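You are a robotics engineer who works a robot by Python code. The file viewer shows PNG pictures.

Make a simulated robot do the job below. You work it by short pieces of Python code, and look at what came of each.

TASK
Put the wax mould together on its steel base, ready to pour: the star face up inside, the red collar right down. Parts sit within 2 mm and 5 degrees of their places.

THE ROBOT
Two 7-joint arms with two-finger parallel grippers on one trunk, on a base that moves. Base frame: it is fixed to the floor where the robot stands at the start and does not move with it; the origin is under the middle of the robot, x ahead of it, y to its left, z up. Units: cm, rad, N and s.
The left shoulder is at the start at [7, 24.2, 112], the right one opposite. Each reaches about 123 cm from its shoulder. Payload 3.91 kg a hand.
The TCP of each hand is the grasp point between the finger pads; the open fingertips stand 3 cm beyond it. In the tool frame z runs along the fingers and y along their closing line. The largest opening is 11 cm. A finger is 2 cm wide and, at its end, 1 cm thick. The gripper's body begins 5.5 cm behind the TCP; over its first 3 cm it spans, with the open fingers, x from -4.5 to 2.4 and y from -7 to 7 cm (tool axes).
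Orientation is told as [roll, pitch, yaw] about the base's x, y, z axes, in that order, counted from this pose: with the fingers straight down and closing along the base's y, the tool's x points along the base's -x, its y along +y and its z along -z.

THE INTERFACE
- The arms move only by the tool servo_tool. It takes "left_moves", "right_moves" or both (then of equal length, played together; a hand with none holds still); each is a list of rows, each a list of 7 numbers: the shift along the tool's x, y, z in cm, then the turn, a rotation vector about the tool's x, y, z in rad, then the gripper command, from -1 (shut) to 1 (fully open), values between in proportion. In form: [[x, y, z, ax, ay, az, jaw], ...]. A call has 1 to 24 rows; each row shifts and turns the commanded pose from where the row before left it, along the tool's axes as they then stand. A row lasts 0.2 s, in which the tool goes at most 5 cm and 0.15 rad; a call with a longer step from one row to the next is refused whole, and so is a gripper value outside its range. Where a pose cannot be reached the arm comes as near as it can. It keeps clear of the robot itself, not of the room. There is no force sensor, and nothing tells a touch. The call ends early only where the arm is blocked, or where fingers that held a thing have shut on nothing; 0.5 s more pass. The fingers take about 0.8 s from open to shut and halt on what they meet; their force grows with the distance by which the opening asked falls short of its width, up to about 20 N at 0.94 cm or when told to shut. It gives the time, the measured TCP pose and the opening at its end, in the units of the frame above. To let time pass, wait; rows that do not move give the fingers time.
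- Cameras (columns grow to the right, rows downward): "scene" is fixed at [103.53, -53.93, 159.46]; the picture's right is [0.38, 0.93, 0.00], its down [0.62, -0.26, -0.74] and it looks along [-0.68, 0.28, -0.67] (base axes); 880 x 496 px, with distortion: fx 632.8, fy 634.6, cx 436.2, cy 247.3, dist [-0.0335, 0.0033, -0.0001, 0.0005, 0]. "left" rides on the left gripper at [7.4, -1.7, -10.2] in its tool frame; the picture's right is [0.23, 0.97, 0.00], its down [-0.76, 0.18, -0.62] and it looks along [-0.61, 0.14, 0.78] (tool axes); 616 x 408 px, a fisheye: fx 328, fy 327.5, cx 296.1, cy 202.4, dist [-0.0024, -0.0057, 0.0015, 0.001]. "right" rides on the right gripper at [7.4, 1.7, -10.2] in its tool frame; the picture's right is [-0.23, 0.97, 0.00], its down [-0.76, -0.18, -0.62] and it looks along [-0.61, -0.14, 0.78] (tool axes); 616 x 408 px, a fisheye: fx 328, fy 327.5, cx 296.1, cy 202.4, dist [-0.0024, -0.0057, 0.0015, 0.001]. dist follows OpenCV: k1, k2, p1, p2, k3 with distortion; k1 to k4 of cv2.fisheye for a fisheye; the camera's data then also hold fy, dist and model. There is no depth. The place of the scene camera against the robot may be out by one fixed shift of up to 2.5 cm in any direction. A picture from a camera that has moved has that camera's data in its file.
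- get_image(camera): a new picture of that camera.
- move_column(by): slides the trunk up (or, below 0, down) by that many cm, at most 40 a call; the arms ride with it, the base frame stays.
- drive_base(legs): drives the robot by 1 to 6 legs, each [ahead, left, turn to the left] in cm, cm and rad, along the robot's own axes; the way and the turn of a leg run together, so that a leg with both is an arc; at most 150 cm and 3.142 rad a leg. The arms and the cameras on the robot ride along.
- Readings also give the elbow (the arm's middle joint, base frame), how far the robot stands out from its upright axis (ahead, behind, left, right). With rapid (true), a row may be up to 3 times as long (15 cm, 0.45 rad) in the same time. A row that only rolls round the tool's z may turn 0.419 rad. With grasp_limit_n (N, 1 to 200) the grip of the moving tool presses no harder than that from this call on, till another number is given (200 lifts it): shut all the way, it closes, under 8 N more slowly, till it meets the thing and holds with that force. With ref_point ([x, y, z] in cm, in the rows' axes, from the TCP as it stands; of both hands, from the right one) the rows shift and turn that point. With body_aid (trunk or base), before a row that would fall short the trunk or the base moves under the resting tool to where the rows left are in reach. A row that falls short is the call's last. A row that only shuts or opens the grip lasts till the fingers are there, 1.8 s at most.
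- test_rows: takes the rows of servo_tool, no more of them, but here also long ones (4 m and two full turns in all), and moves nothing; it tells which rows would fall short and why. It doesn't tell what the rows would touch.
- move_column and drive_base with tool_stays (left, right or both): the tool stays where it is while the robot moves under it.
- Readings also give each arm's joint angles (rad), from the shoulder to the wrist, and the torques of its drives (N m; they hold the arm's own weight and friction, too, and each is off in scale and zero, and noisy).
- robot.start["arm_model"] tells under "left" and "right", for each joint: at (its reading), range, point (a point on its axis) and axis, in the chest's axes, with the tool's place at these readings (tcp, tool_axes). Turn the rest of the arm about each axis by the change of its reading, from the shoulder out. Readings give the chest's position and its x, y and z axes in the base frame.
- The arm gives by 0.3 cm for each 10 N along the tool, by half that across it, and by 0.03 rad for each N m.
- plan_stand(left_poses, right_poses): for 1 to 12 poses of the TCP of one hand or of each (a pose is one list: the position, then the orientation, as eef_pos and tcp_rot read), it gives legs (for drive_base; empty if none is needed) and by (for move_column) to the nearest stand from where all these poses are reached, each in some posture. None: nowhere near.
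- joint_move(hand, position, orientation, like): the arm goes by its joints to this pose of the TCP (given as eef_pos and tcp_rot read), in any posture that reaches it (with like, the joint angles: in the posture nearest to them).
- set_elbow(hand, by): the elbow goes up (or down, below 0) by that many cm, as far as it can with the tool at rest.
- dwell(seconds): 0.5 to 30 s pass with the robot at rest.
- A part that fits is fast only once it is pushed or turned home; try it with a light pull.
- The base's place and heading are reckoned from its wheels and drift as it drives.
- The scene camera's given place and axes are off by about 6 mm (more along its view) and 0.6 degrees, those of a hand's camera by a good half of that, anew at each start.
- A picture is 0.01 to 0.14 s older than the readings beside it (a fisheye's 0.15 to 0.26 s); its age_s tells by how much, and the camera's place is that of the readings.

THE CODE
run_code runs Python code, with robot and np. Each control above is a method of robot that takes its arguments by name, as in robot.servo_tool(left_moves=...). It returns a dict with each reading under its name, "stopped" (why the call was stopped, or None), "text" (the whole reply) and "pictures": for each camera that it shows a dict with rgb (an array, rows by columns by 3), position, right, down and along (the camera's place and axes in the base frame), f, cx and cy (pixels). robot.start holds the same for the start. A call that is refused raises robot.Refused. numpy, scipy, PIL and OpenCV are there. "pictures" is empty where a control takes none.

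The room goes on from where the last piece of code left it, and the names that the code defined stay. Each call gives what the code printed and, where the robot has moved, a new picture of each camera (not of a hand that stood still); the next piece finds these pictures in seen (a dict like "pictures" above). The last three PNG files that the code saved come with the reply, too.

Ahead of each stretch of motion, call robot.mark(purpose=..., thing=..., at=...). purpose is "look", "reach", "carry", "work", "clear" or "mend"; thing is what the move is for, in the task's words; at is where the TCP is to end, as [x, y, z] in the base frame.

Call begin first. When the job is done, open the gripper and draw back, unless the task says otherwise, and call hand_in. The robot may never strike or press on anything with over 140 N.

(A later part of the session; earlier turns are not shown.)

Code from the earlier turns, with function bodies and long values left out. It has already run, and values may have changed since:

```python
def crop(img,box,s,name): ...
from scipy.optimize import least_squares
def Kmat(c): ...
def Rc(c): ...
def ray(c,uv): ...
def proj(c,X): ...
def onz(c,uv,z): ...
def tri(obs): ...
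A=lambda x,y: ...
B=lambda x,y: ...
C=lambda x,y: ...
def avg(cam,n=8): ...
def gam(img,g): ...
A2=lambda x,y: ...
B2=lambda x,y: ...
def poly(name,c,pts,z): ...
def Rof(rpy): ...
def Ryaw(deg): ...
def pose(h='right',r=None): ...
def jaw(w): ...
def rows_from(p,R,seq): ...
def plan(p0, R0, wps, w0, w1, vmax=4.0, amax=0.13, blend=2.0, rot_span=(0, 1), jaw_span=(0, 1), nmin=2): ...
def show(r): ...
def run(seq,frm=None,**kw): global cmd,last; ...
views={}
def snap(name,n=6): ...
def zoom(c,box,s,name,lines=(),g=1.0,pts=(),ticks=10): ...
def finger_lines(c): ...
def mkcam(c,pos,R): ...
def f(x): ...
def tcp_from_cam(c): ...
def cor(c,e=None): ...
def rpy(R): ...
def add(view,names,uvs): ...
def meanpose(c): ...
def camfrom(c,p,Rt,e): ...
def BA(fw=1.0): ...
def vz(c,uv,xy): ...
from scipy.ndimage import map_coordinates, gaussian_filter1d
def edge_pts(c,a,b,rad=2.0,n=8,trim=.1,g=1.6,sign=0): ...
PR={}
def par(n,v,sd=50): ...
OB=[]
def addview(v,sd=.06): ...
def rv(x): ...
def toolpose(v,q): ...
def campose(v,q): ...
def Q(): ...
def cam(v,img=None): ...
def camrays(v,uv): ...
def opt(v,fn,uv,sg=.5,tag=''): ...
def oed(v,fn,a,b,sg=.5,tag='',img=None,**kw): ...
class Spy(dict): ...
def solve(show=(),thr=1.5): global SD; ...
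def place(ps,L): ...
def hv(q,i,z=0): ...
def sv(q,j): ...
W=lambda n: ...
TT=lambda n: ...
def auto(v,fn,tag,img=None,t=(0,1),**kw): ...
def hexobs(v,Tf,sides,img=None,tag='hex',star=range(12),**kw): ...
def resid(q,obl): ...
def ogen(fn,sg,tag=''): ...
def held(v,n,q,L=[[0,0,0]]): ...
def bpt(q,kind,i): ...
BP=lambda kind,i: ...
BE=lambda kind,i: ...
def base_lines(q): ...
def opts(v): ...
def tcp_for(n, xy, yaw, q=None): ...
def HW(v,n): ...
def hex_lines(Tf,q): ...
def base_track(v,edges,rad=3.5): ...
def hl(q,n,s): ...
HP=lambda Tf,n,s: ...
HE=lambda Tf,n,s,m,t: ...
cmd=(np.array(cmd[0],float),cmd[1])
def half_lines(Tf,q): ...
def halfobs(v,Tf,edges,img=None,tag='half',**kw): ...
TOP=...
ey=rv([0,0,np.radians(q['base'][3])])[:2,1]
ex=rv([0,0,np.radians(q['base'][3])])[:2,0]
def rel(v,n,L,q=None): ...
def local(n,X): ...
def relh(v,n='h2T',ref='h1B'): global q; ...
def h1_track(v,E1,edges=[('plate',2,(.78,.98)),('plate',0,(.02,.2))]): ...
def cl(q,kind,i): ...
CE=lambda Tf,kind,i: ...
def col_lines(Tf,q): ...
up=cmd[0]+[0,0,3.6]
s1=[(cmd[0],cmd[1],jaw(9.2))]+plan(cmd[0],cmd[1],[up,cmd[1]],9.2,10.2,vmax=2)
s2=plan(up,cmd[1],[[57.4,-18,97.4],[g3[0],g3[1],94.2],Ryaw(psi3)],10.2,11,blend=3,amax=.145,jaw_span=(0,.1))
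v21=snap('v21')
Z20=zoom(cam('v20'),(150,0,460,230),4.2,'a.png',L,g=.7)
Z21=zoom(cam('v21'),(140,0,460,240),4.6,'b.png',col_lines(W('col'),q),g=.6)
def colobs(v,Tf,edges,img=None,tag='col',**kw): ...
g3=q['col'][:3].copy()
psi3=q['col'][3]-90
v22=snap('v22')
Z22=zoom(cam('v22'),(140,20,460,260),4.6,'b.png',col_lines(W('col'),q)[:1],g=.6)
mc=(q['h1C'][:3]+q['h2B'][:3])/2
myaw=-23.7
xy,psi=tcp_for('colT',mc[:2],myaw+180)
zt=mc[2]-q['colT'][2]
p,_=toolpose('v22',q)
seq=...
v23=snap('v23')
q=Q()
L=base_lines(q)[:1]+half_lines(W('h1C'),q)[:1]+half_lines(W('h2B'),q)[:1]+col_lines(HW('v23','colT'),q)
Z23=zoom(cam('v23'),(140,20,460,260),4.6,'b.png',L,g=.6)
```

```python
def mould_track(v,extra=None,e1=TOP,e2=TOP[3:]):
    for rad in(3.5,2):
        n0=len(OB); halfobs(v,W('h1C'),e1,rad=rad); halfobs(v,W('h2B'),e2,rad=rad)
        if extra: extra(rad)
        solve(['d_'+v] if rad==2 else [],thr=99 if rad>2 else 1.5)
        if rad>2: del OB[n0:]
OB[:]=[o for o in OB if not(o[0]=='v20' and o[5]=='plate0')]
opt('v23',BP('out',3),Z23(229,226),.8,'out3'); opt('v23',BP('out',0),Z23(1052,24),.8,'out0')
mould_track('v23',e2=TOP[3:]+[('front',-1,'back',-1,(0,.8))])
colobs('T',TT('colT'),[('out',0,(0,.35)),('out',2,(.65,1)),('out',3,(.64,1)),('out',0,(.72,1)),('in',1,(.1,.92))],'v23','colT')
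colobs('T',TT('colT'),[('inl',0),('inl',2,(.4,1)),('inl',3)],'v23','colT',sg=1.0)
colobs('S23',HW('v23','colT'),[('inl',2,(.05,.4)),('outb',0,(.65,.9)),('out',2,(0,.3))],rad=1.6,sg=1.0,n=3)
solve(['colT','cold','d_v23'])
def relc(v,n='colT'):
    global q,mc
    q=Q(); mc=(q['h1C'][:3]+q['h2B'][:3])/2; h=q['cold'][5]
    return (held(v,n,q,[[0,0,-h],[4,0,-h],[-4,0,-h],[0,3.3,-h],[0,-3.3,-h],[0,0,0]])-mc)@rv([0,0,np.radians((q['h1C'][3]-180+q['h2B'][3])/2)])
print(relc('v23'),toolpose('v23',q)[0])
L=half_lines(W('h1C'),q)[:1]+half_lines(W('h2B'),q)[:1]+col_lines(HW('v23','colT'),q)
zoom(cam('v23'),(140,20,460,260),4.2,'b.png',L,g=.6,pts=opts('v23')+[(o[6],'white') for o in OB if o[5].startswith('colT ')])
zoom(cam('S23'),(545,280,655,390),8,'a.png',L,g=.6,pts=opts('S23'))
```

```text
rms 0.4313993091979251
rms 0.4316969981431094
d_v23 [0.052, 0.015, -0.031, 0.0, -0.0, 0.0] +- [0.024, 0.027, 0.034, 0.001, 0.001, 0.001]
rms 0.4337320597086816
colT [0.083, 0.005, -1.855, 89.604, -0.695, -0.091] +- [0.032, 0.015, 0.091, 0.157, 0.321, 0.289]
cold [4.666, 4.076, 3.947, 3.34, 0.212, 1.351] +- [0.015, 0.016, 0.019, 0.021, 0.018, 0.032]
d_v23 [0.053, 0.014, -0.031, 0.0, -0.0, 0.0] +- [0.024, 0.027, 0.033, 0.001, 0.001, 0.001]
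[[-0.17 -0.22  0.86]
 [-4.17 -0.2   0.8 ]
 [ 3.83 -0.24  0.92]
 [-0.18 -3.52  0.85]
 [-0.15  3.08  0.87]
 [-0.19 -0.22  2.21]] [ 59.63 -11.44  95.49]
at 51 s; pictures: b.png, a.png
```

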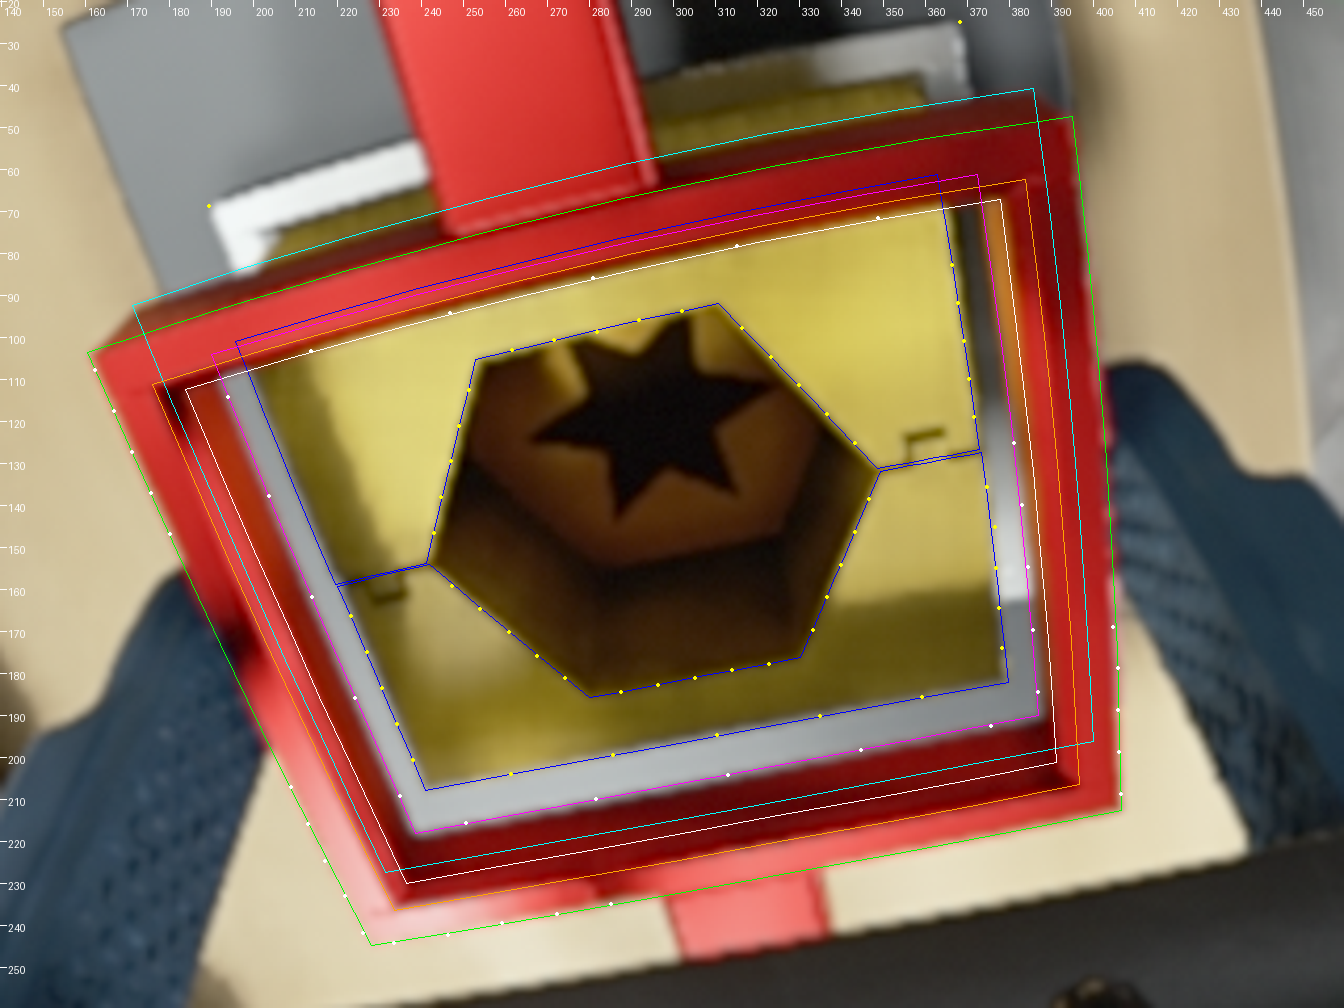

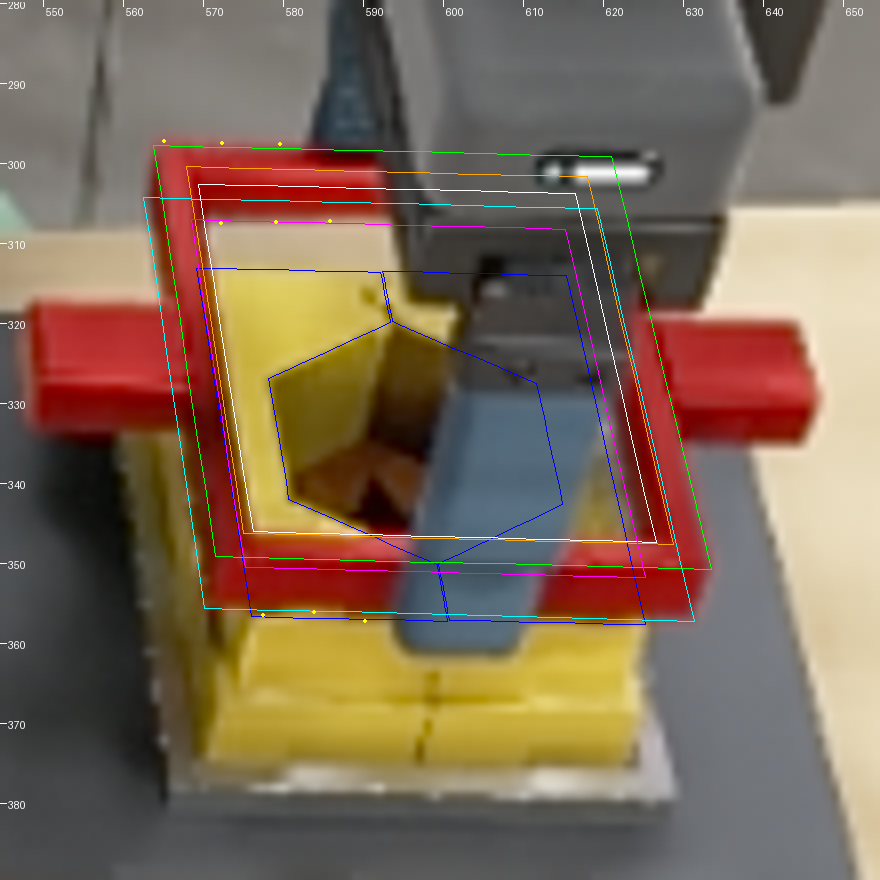

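```python
p=cmd[0]+[*(.16*ex+.20*ey),0]; R1=rv(np.radians(.3)*np.r_[ey,0])@rv([0,0,np.radians(.25)])@cmd[1]
seq=[(p-[0,0,d],R1,-1) for d in(.2,.45,.7,.9,1.1,1.3,1.5)]
run(seq,frm=cmd)
v24=snap('v24'); addview('v24'); print(v24['mp'][0],rpy(v24['mp'][1])); views['S24']=avg('scene')
mould_track('v24',e1=TOP[3:],extra=lambda rad:auto('v24',BE('plate',2),'plate2',t=(.8,.98),n=5,sg=.7,rad=rad))
print(relc('v24'),toolpose('v24',q)[0])
L=half_lines(W('h1C'),q)[:1]+half_lines(W('h2B'),q)[:1]+col_lines(HW('v24','colT'),q)[:1]
zoom(cam('v24'),(140,20,460,260),4.2,'b.png',L,g=.6,pts=opts('v24'))
zoom(cam('S24'),(540,280,655,390),8,'a.png',L[2:],g=.6)
```

```text
7 rows; aim [ 60.13 -11.17  94.24]
t 52.8 stopped None pos [60.0, -11.35, 94.09] rot deg [ 0.57  0.11 66.81] w 9.24
  q [-0.979, 2.499, 0.932, 2.204, 1.824, -1.107, 0.185] tau [43.2, 5.11, 11.39, -4.44, -0.22, 0.17, -0.24] chest [1.16, -0.24, 111.97]
[ 60.03 -11.29  94.03] [ 0.49  0.09 66.76]
rms 0.43880582329575896
rms 0.43884521154045053
d_v24 [-0.056, -0.021, 0.174, 0.0, 0.0, -0.0] +- [0.025, 0.027, 0.04, 0.001, 0.001, 0.001]
[[ 0.05  0.02 -0.4 ]
 [-3.95  0.01 -0.41]
 [ 4.05  0.02 -0.39]
 [ 0.05 -3.28 -0.4 ]
 [ 0.04  3.32 -0.4 ]
 [ 0.04  0.02  0.95]] [ 59.97 -11.31  94.21]
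at 53 s; pictures: scene, right, b.png, a.png
```

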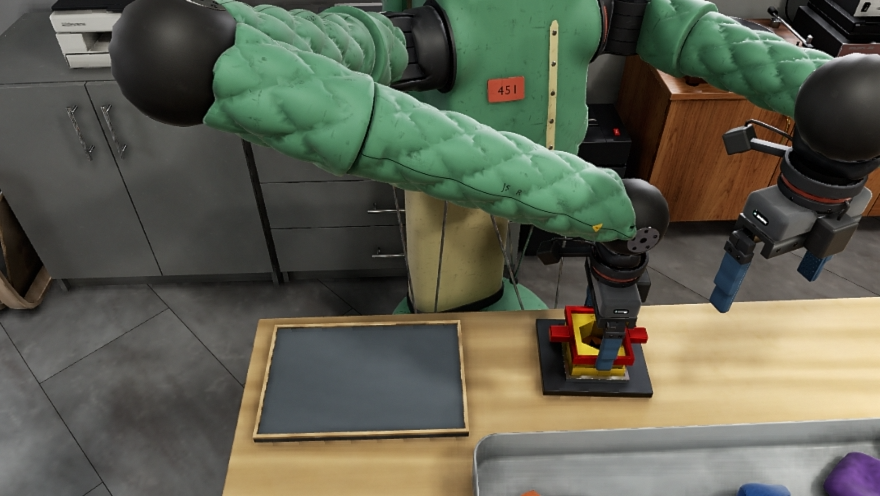

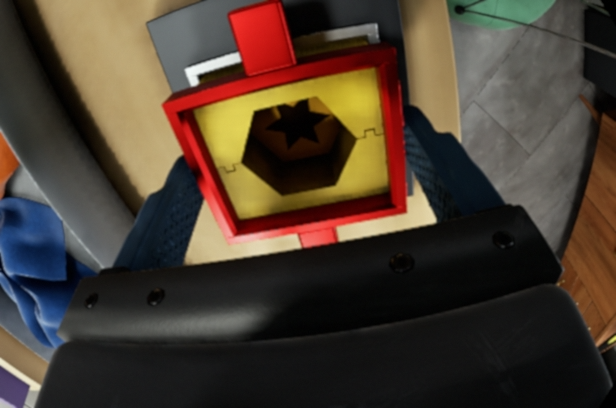

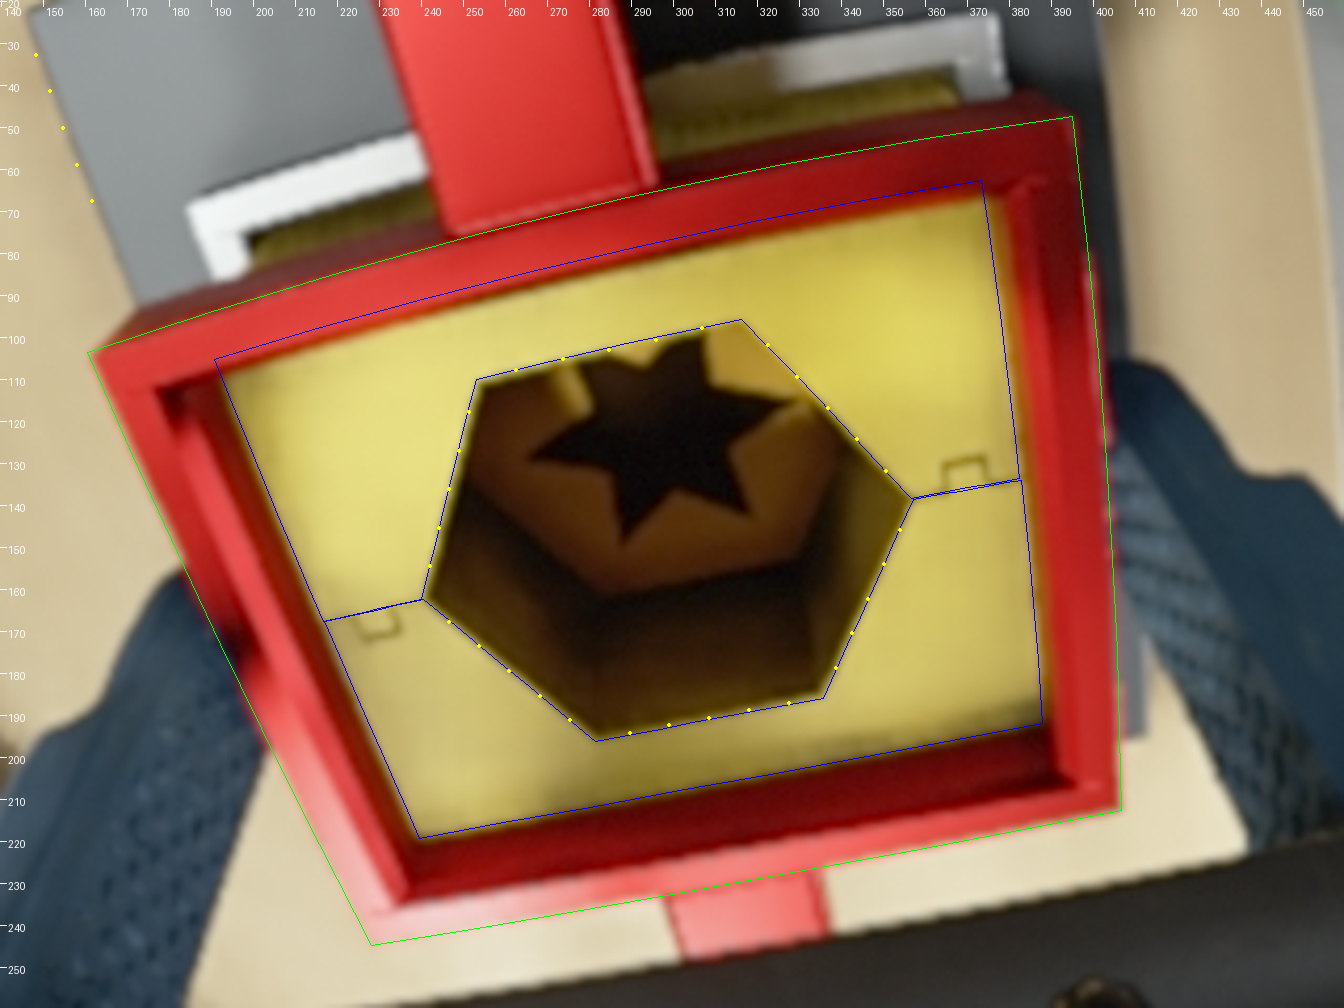

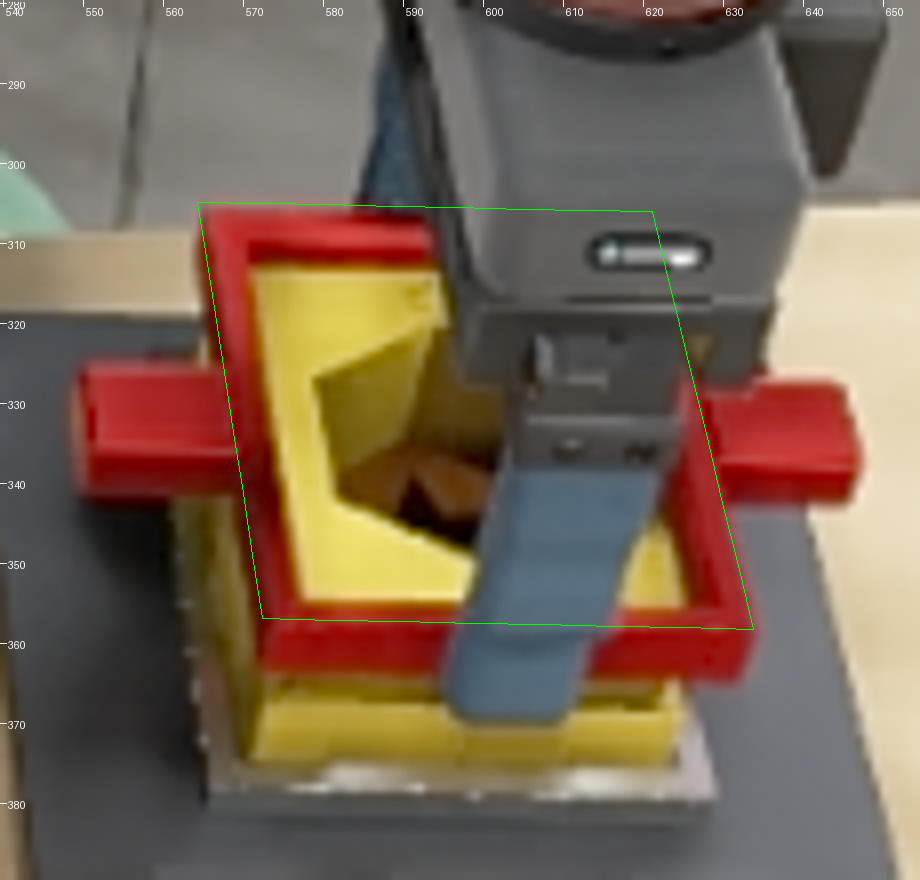

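```python
p=cmd[0]+[*(-.02*ex),0]
seq=[(p-[0,0,d],cmd[1],-1) for d in(.3,.65,1.0,1.3,1.55,1.75,1.95)]
run(seq,frm=cmd)
v25=snap('v25'); addview('v25'); print(v25['mp'][0],rpy(v25['mp'][1])); views['S25']=avg('scene')
OB[:]=[o for o in OB if o[0]!='v24']
print(relc('v25'))
L=half_lines(W('h1C'),q)[:1]+half_lines(W('h2B'),q)[:1]+col_lines(HW('v25','colT'),q)[:2]+base_lines(q)[:2]
Z25=zoom(cam('v25'),(120,0,460,260),4.2,'b.png',L,g=.6)
zoom(cam('S25'),(540,290,655,400),10,'a.png',L[2:4],g=.6)
```

```text
7 rows; aim [ 60.11 -11.17  92.29]
t 54.3 stopped None pos [59.91, -11.41, 92.62] rot deg [ 0.29  0.   66.92] w 9.24
  q [-0.993, 2.505, 0.915, 2.208, 1.792, -1.084, 0.197] tau [37.08, 4.97, 7.54, -2.84, -0.35, 0.18, -0.27] chest [1.1, -0.2, 112.0]
[ 59.94 -11.39  92.64] [ 0.24  0.02 66.87]
[[ 0.07 -0.07 -1.97]
 [-3.93 -0.08 -2.  ]
 [ 4.07 -0.05 -1.94]
 [ 0.08 -3.37 -1.97]
 [ 0.06  3.23 -1.96]
 [ 0.06 -0.07 -0.62]]
at 54 s; pictures: scene, right, b.png, a.png
```

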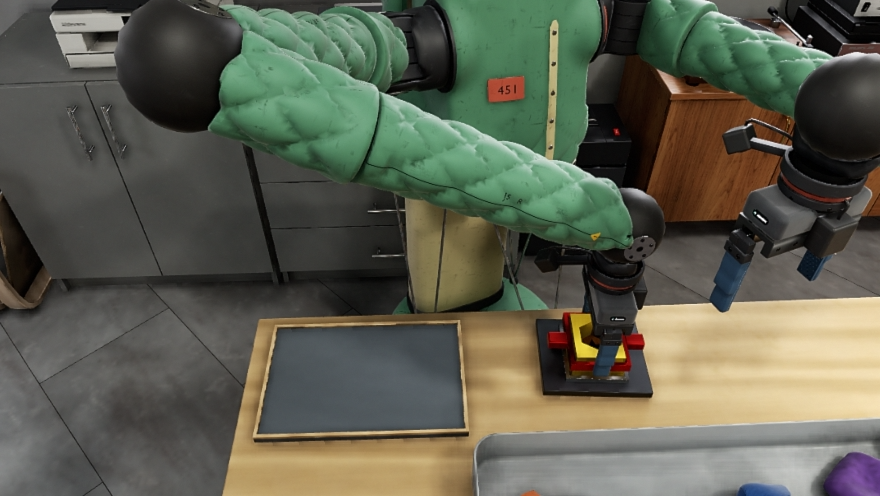

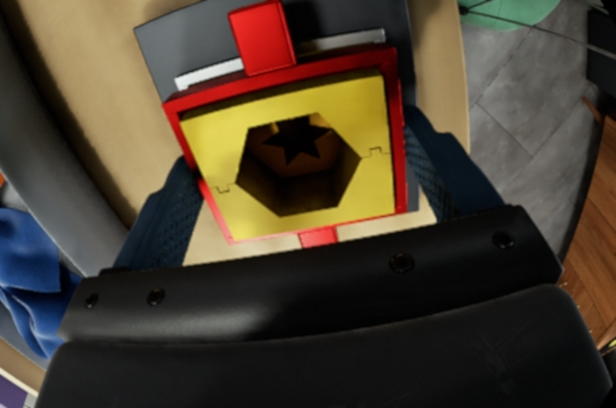

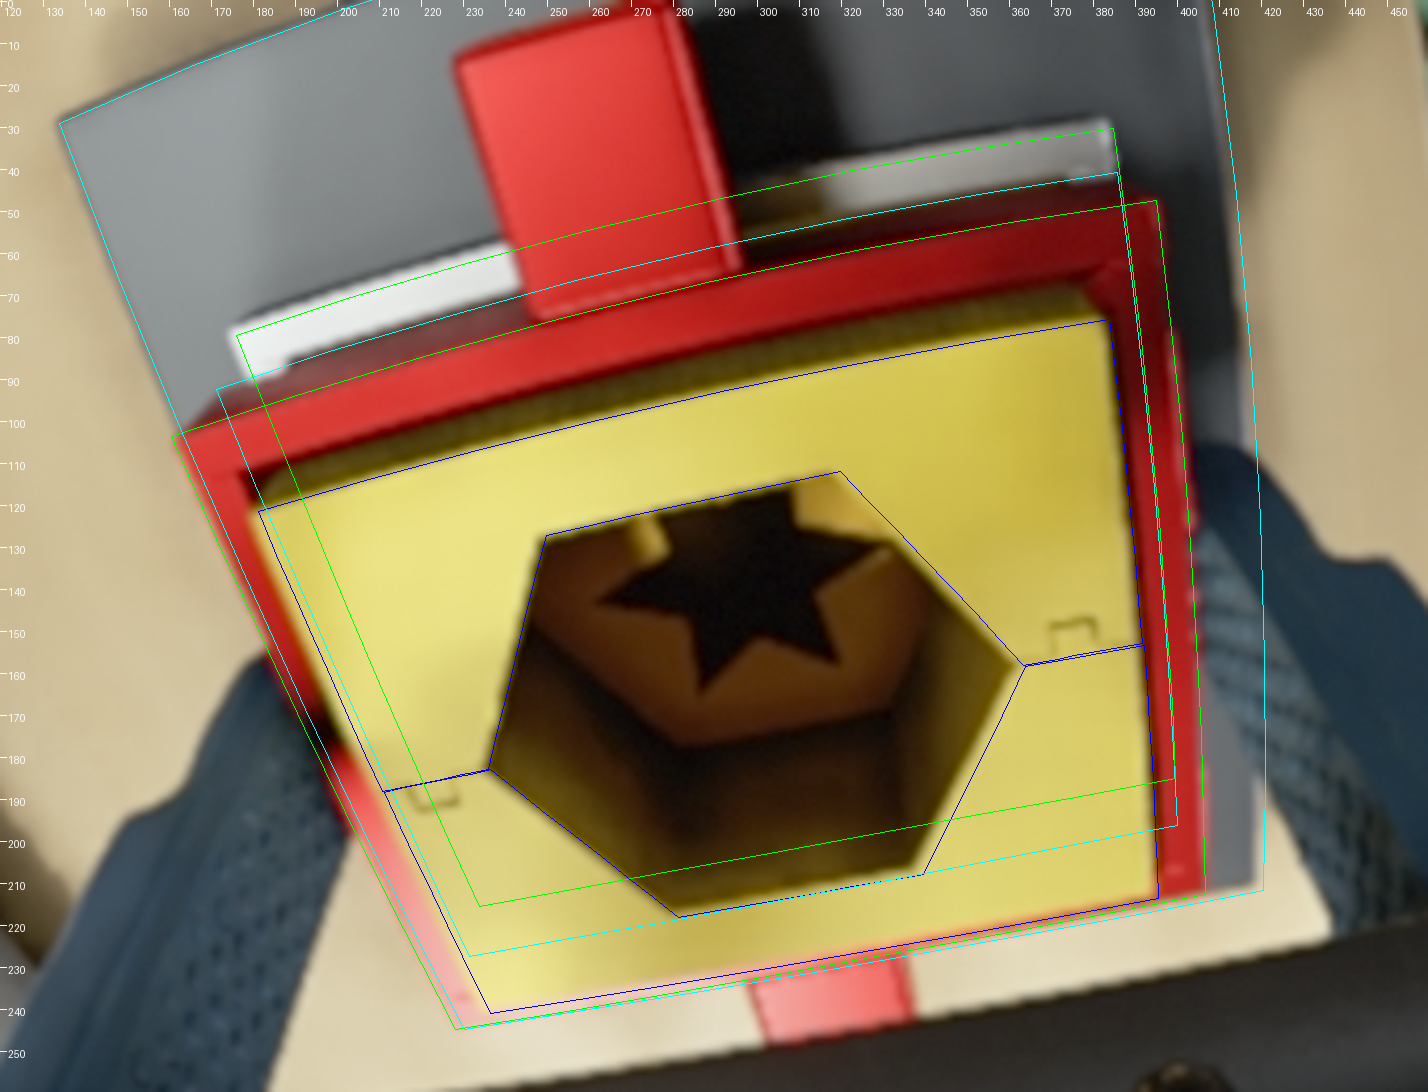

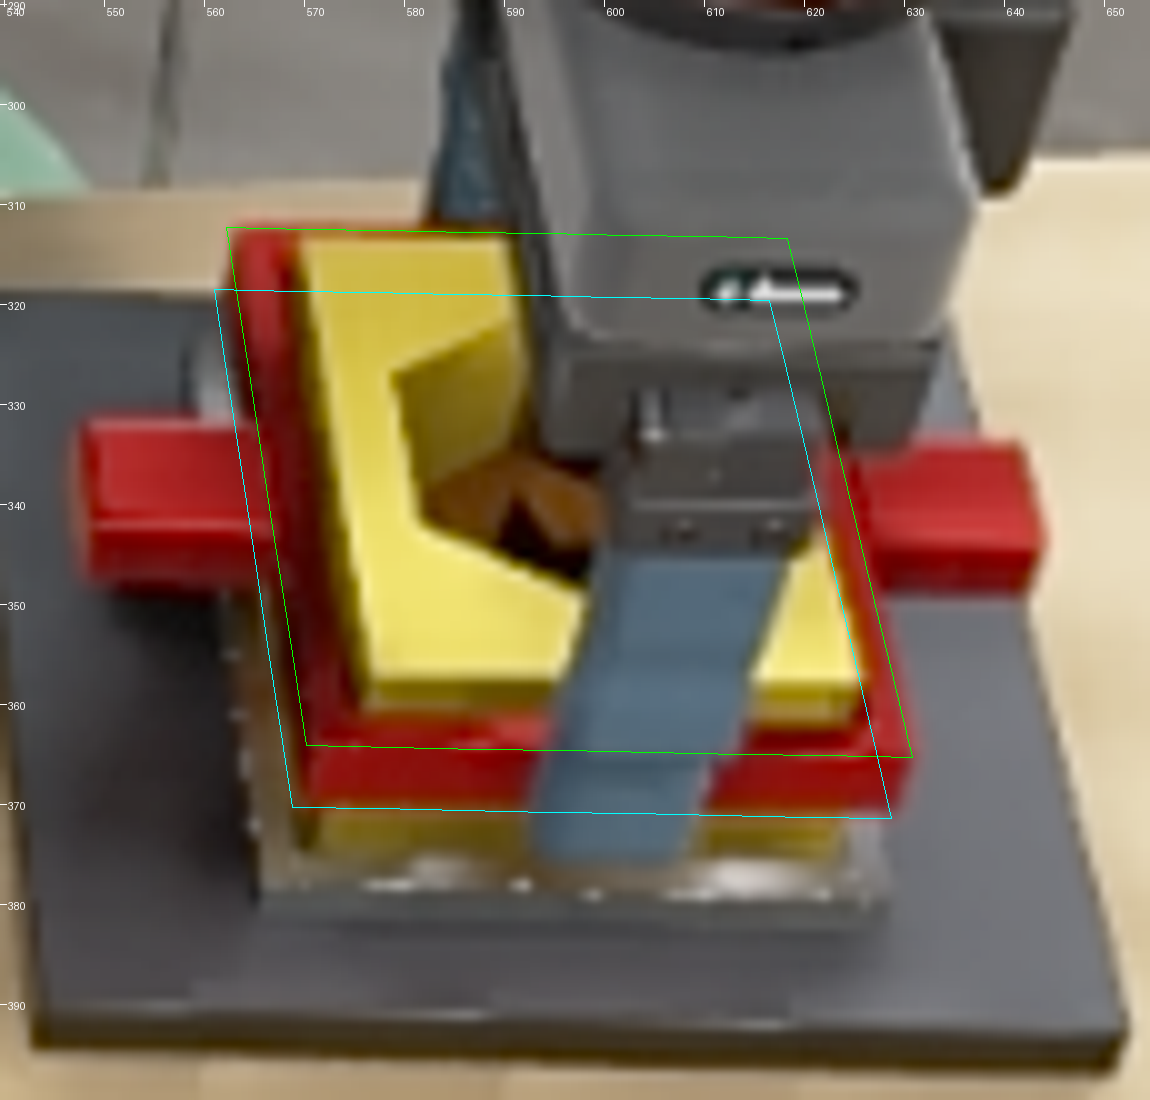

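```python
SI=lambda Tf:(lambda q:Tf(q,[[-q['half'][0],-q['half'][1],-q['half'][6]],[q['half'][0],-q['half'][1],-q['half'][6]]]))
auto('T',SI(TT('h2T')),'shin',img='v16',n=8,sg=.7,rad=2.5); auto('T',SI(TT('h2T')),'shin',img='v18',n=8,sg=.7,rad=2.5)
auto('T',HE(TT('h2T'),'backs',-1,'backs',1),'shout',img='v18',n=8,sg=.7,rad=2.5)
auto('v20',SI(W('h2B')),'shin',n=8,sg=.7,rad=2); auto('v20',HE(W('h2B'),'backs',-1,'backs',1),'shout',n=8,sg=.7,rad=2)
par('mould',[*mc,-23.7])
M2=lambda q,L:place(q['mould'],L); M1=lambda q,L:place(q['mould']+[0,0,0,180],L)
ogen(lambda q:q['mould'][2]-q['h2B'][2],.02,'z')
opt('v25',BP('out',3),Z25(226,330),.8,'out3'); opt('v25',BP('out',0),Z25(1112,119),.8,'out0'); opt('v25',BP('plate',1),Z25(1254,884),.8,'plate1')
for rad in(3.5,2):
    n0=len(OB); halfobs('v25',M1,[TOP[0]]+TOP[2:],rad=rad); halfobs('v25',M2,TOP,rad=rad)
    solve(['half','cold','mould','d_v25'] if rad==2 else [],thr=99 if rad>2 else 1.5)
    if rad>2: del OB[n0:]
print(relc('v25'))
zoom(cam('v18'),(185,70,410,200),6,'b.png',half_lines(HW('v18','h2T'),q)+[(SI(HW('v18','h2T'))(q),'red')],g=.8,pts=[(o[6],'white') for o in OB if o[0]=='T' and o[5][:2]=='sh'])
```

```text
rms 0.4308022526716624
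rms 0.43072964043396594
half [3.901, 3.301, 2.702, 4.219, 3.595, 4.158, 2.029] +- [0.01, 0.011, 0.008, 0.019, 0.015, 0.035, 0.028]
cold [4.666, 4.077, 3.947, 3.34, 0.212, 1.351] +- [0.015, 0.016, 0.019, 0.021, 0.018, 0.032]
mould [59.983, -11.201, 91.418, -23.456] +- [0.034, 0.039, 0.088, 0.191]
d_v25 [-0.013, 0.103, 0.006, 0.001, 0.0, 0.0] +- [0.033, 0.036, 0.033, 0.001, 0.001, 0.001]
[[ 0.01  0.04 -1.98]
 [-3.99  0.02 -2.01]
 [ 4.01  0.06 -1.95]
 [ 0.03 -3.26 -1.99]
 [-0.    3.34 -1.97]
 [ 0.    0.03 -0.63]]
at 54 s; pictures: b.png
```

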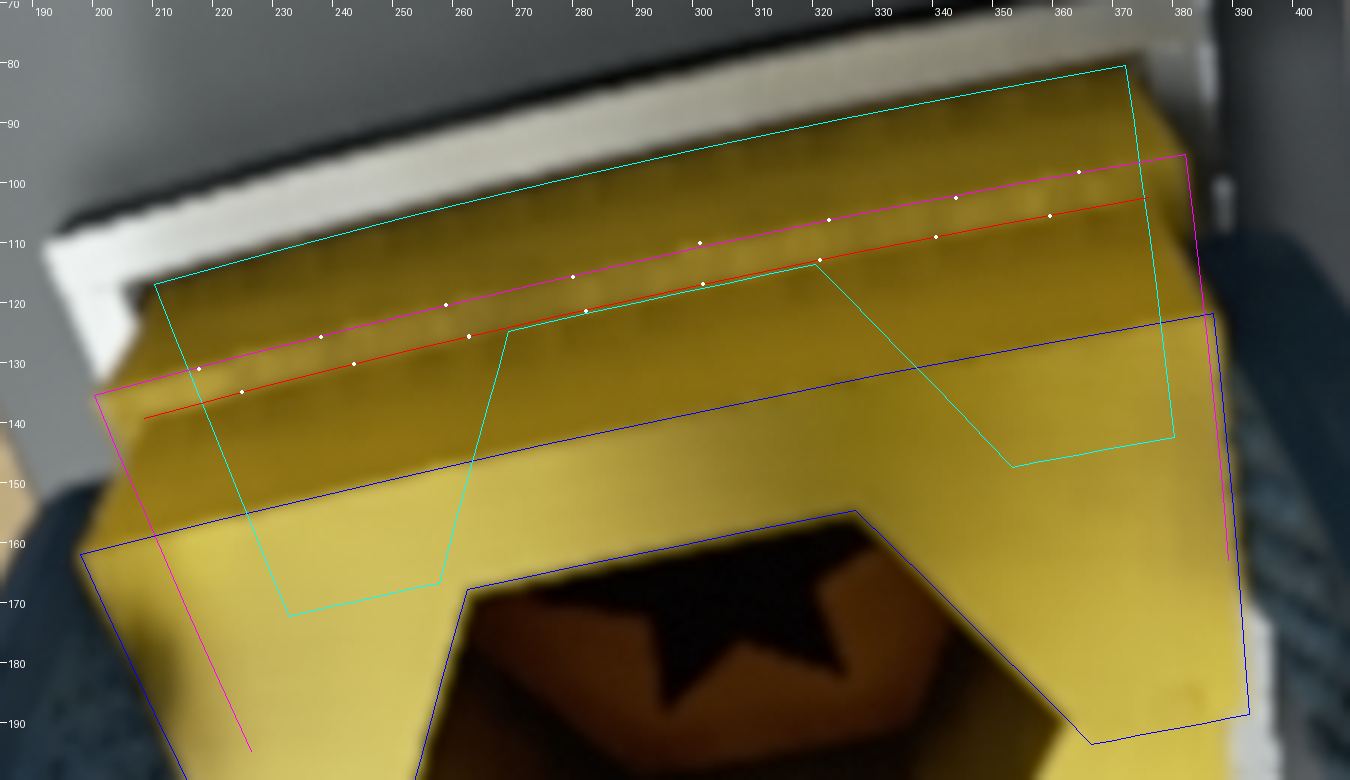

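```python
p=cmd[0]+[0,0,.4]; end=np.array([56.5,-18.5,106.])
robot.mark(purpose='clear',thing='red collar',at=end.tolist())
seq=[(p,cmd[1],-1),(p,cmd[1],1)]+plan(p,cmd[1],[p+[0,0,7],end,cmd[1]],11,11,vmax=2.5,blend=3)
run(seq,frm=cmd)
v26=snap('v26'); addview('v26'); views['S26']=avg('scene')
par('colB',[*q['mould'][:2],q['mould'][2]-.63,156.4,0,0],[50,50,50,50,3,3]); q=Q()
L=half_lines(M1,q)[:1]+half_lines(M2,q)[:1]+col_lines(W('colB'),q)[:2]+base_lines(q)[:1]
zoom(cam('v26'),(220,40,420,220),6,'b.png',g=.6)
zoom(cam('S26'),(530,295,660,400),10,'a.png',L,g=.6)
```

```text
11 rows; aim [ 56.5 -18.5 106. ]
t 57.1 stopped None pos [56.3, -18.55, 105.81] rot deg [ 0.34  0.   66.92] w 10.99
  q [-0.787, 2.293, 0.979, 2.278, 1.976, -1.295, 0.054] tau [33.81, 11.52, 10.04, -5.84, -0.02, 0.05, -0.22] chest [1.1, -0.23, 112.11]
at 57 s; pictures: scene, right, b.png, a.png
```

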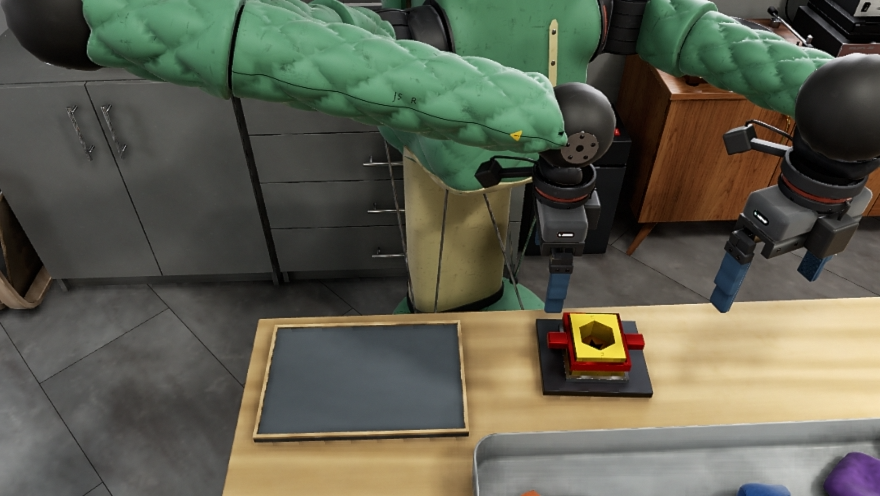

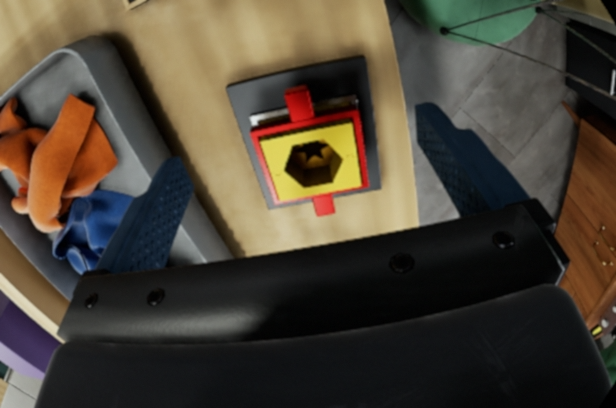

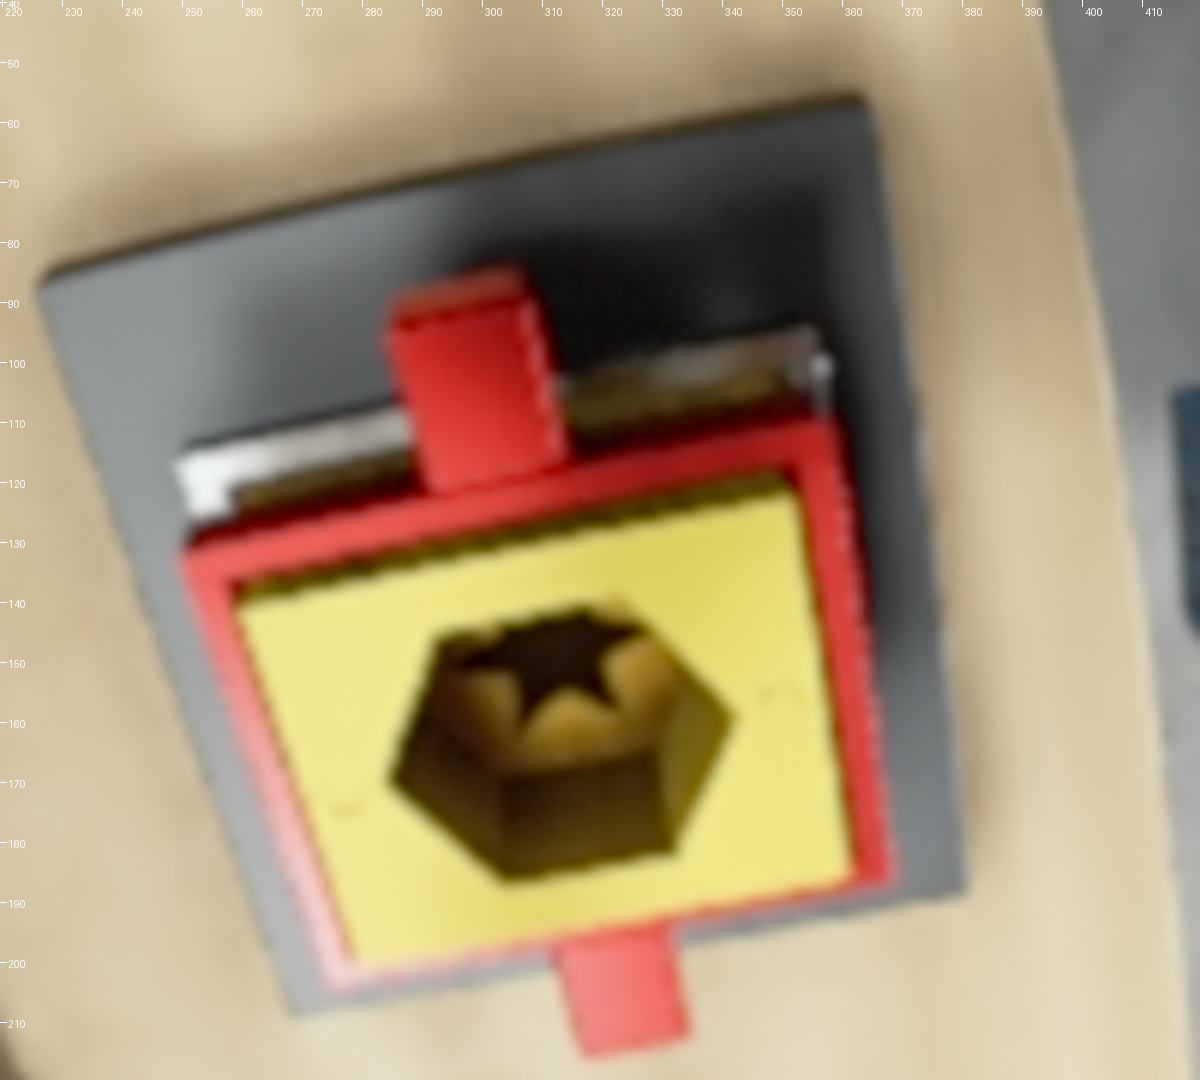

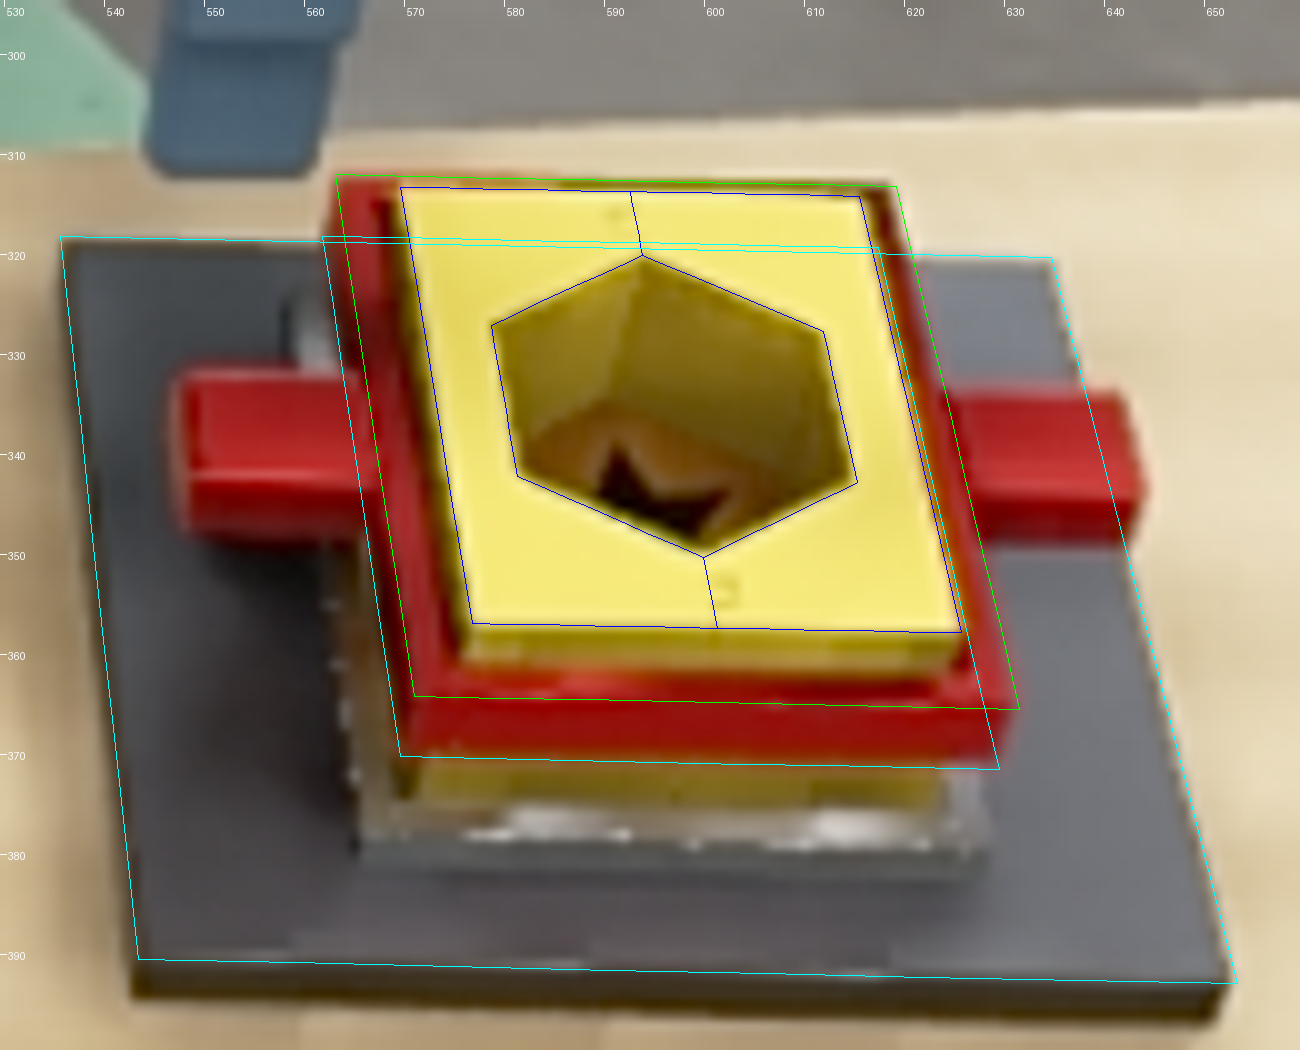

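```python
Z26=lambda x,y:(220+(x+.5)/6-.5,40+(y+.5)/6-.5)
par('mouldF',PR['mould'][0]); F2=lambda q,L:place(q['mouldF'],L); F1=lambda q,L:place(q['mouldF']+[0,0,0,180],L)
for i,p_ in[(3,(36,291)),(1,(968,893)),(2,(292,1021))]: opt('v26',BP('plate',i),Z26(*p_),.8,'plate')
opt('v26',BP('out',3),Z26(174,459),.8,'out3')
for i,p_ in[(0,(327,992)),(1,(178,556)),(2,(838,420)),(3,(899,882))]: opt('v26',lambda q,i=i:place(q['colB'],cl(q,'out',i)),Z26(*p_),.8,'colB')
solve(thr=99)
for F in(F1,F2): halfobs('v26',F,TOP,rad=1.5); halfobs('S26',F,TOP[3:],rad=1.5,sg=.8)
colobs('S26',W('colB'),[('outb',0),('out',3,(.65,1)),('out',2,(0,.12))],rad=1.5,sg=.9,n=4)
solve(['mouldF','colB','base']); q=Q()
print('mould vs base',local('base',q['mouldF'][:3]),q['mouldF'][3]-q['base'][3]); print('collar top vs mould top',local('mouldF',q['colB'][:3]))
```

```text
rms 0.43020913164396796
no edge S26 col outb0
no edge S26 col out2
rms 0.4257841071310444
mouldF [59.937, -11.171, 91.381, -23.519] +- [0.034, 0.042, 0.099, 0.348]
colB [59.817, -11.262, 91.027, 156.241, -0.974, -0.474] +- [0.068, 0.086, 0.197, 0.513, 1.026, 1.11]
base [59.937, -11.224, 87.168, -23.645] +- [0.019, 0.021, 0.088, 0.102]
mould vs base [-0.02  0.05  4.21] 0.12622679751498822
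collar top vs mould top [-0.07 -0.13 -0.35]
at 57 s; pictures: none, as the robot has not moved
```

```python
def red(c): a=np.asarray(c['rgb'],float); return (a[...,0]-a[...,1])/(a[...,0]+a[...,1]+20)
a,b=red(views['S25']),red(views['S26'])
for nm,(x0,y0,x1,y1) in {'left tab':(543,327,561,353),'right tab':(629,328,648,353),'near left corner':(565,360,588,374),'near right corner':(616,362,635,375)}.items():
    yy,xx=np.mgrid[y0:y1,x0:x1]
    s=least_squares(lambda d:(map_coordinates(b,[yy+d[1],xx+d[0]],order=3)*d[2]+d[3]-a[yy,xx]).ravel(),[0.01,0.01,1,0],diff_step=1e-3)
    print(nm,'shift px',s.x[:2])
print('px per cm of height',proj(cam('S'),q['colB'][:3]+[0,0,1])-proj(cam('S'),q['colB'][:3]))
```

```text
left tab shift px [-0.04  0.03]
right tab shift px [-0.04  0.02]
near left corner shift px [-0.1   0.09]
near right corner shift px [-0.02  0.03]
px per cm of height [[ 1.22 -4.61]]
at 57 s; pictures: none, as the robot has not moved
```

Request:
hand_in()

```text
Handed in.
```

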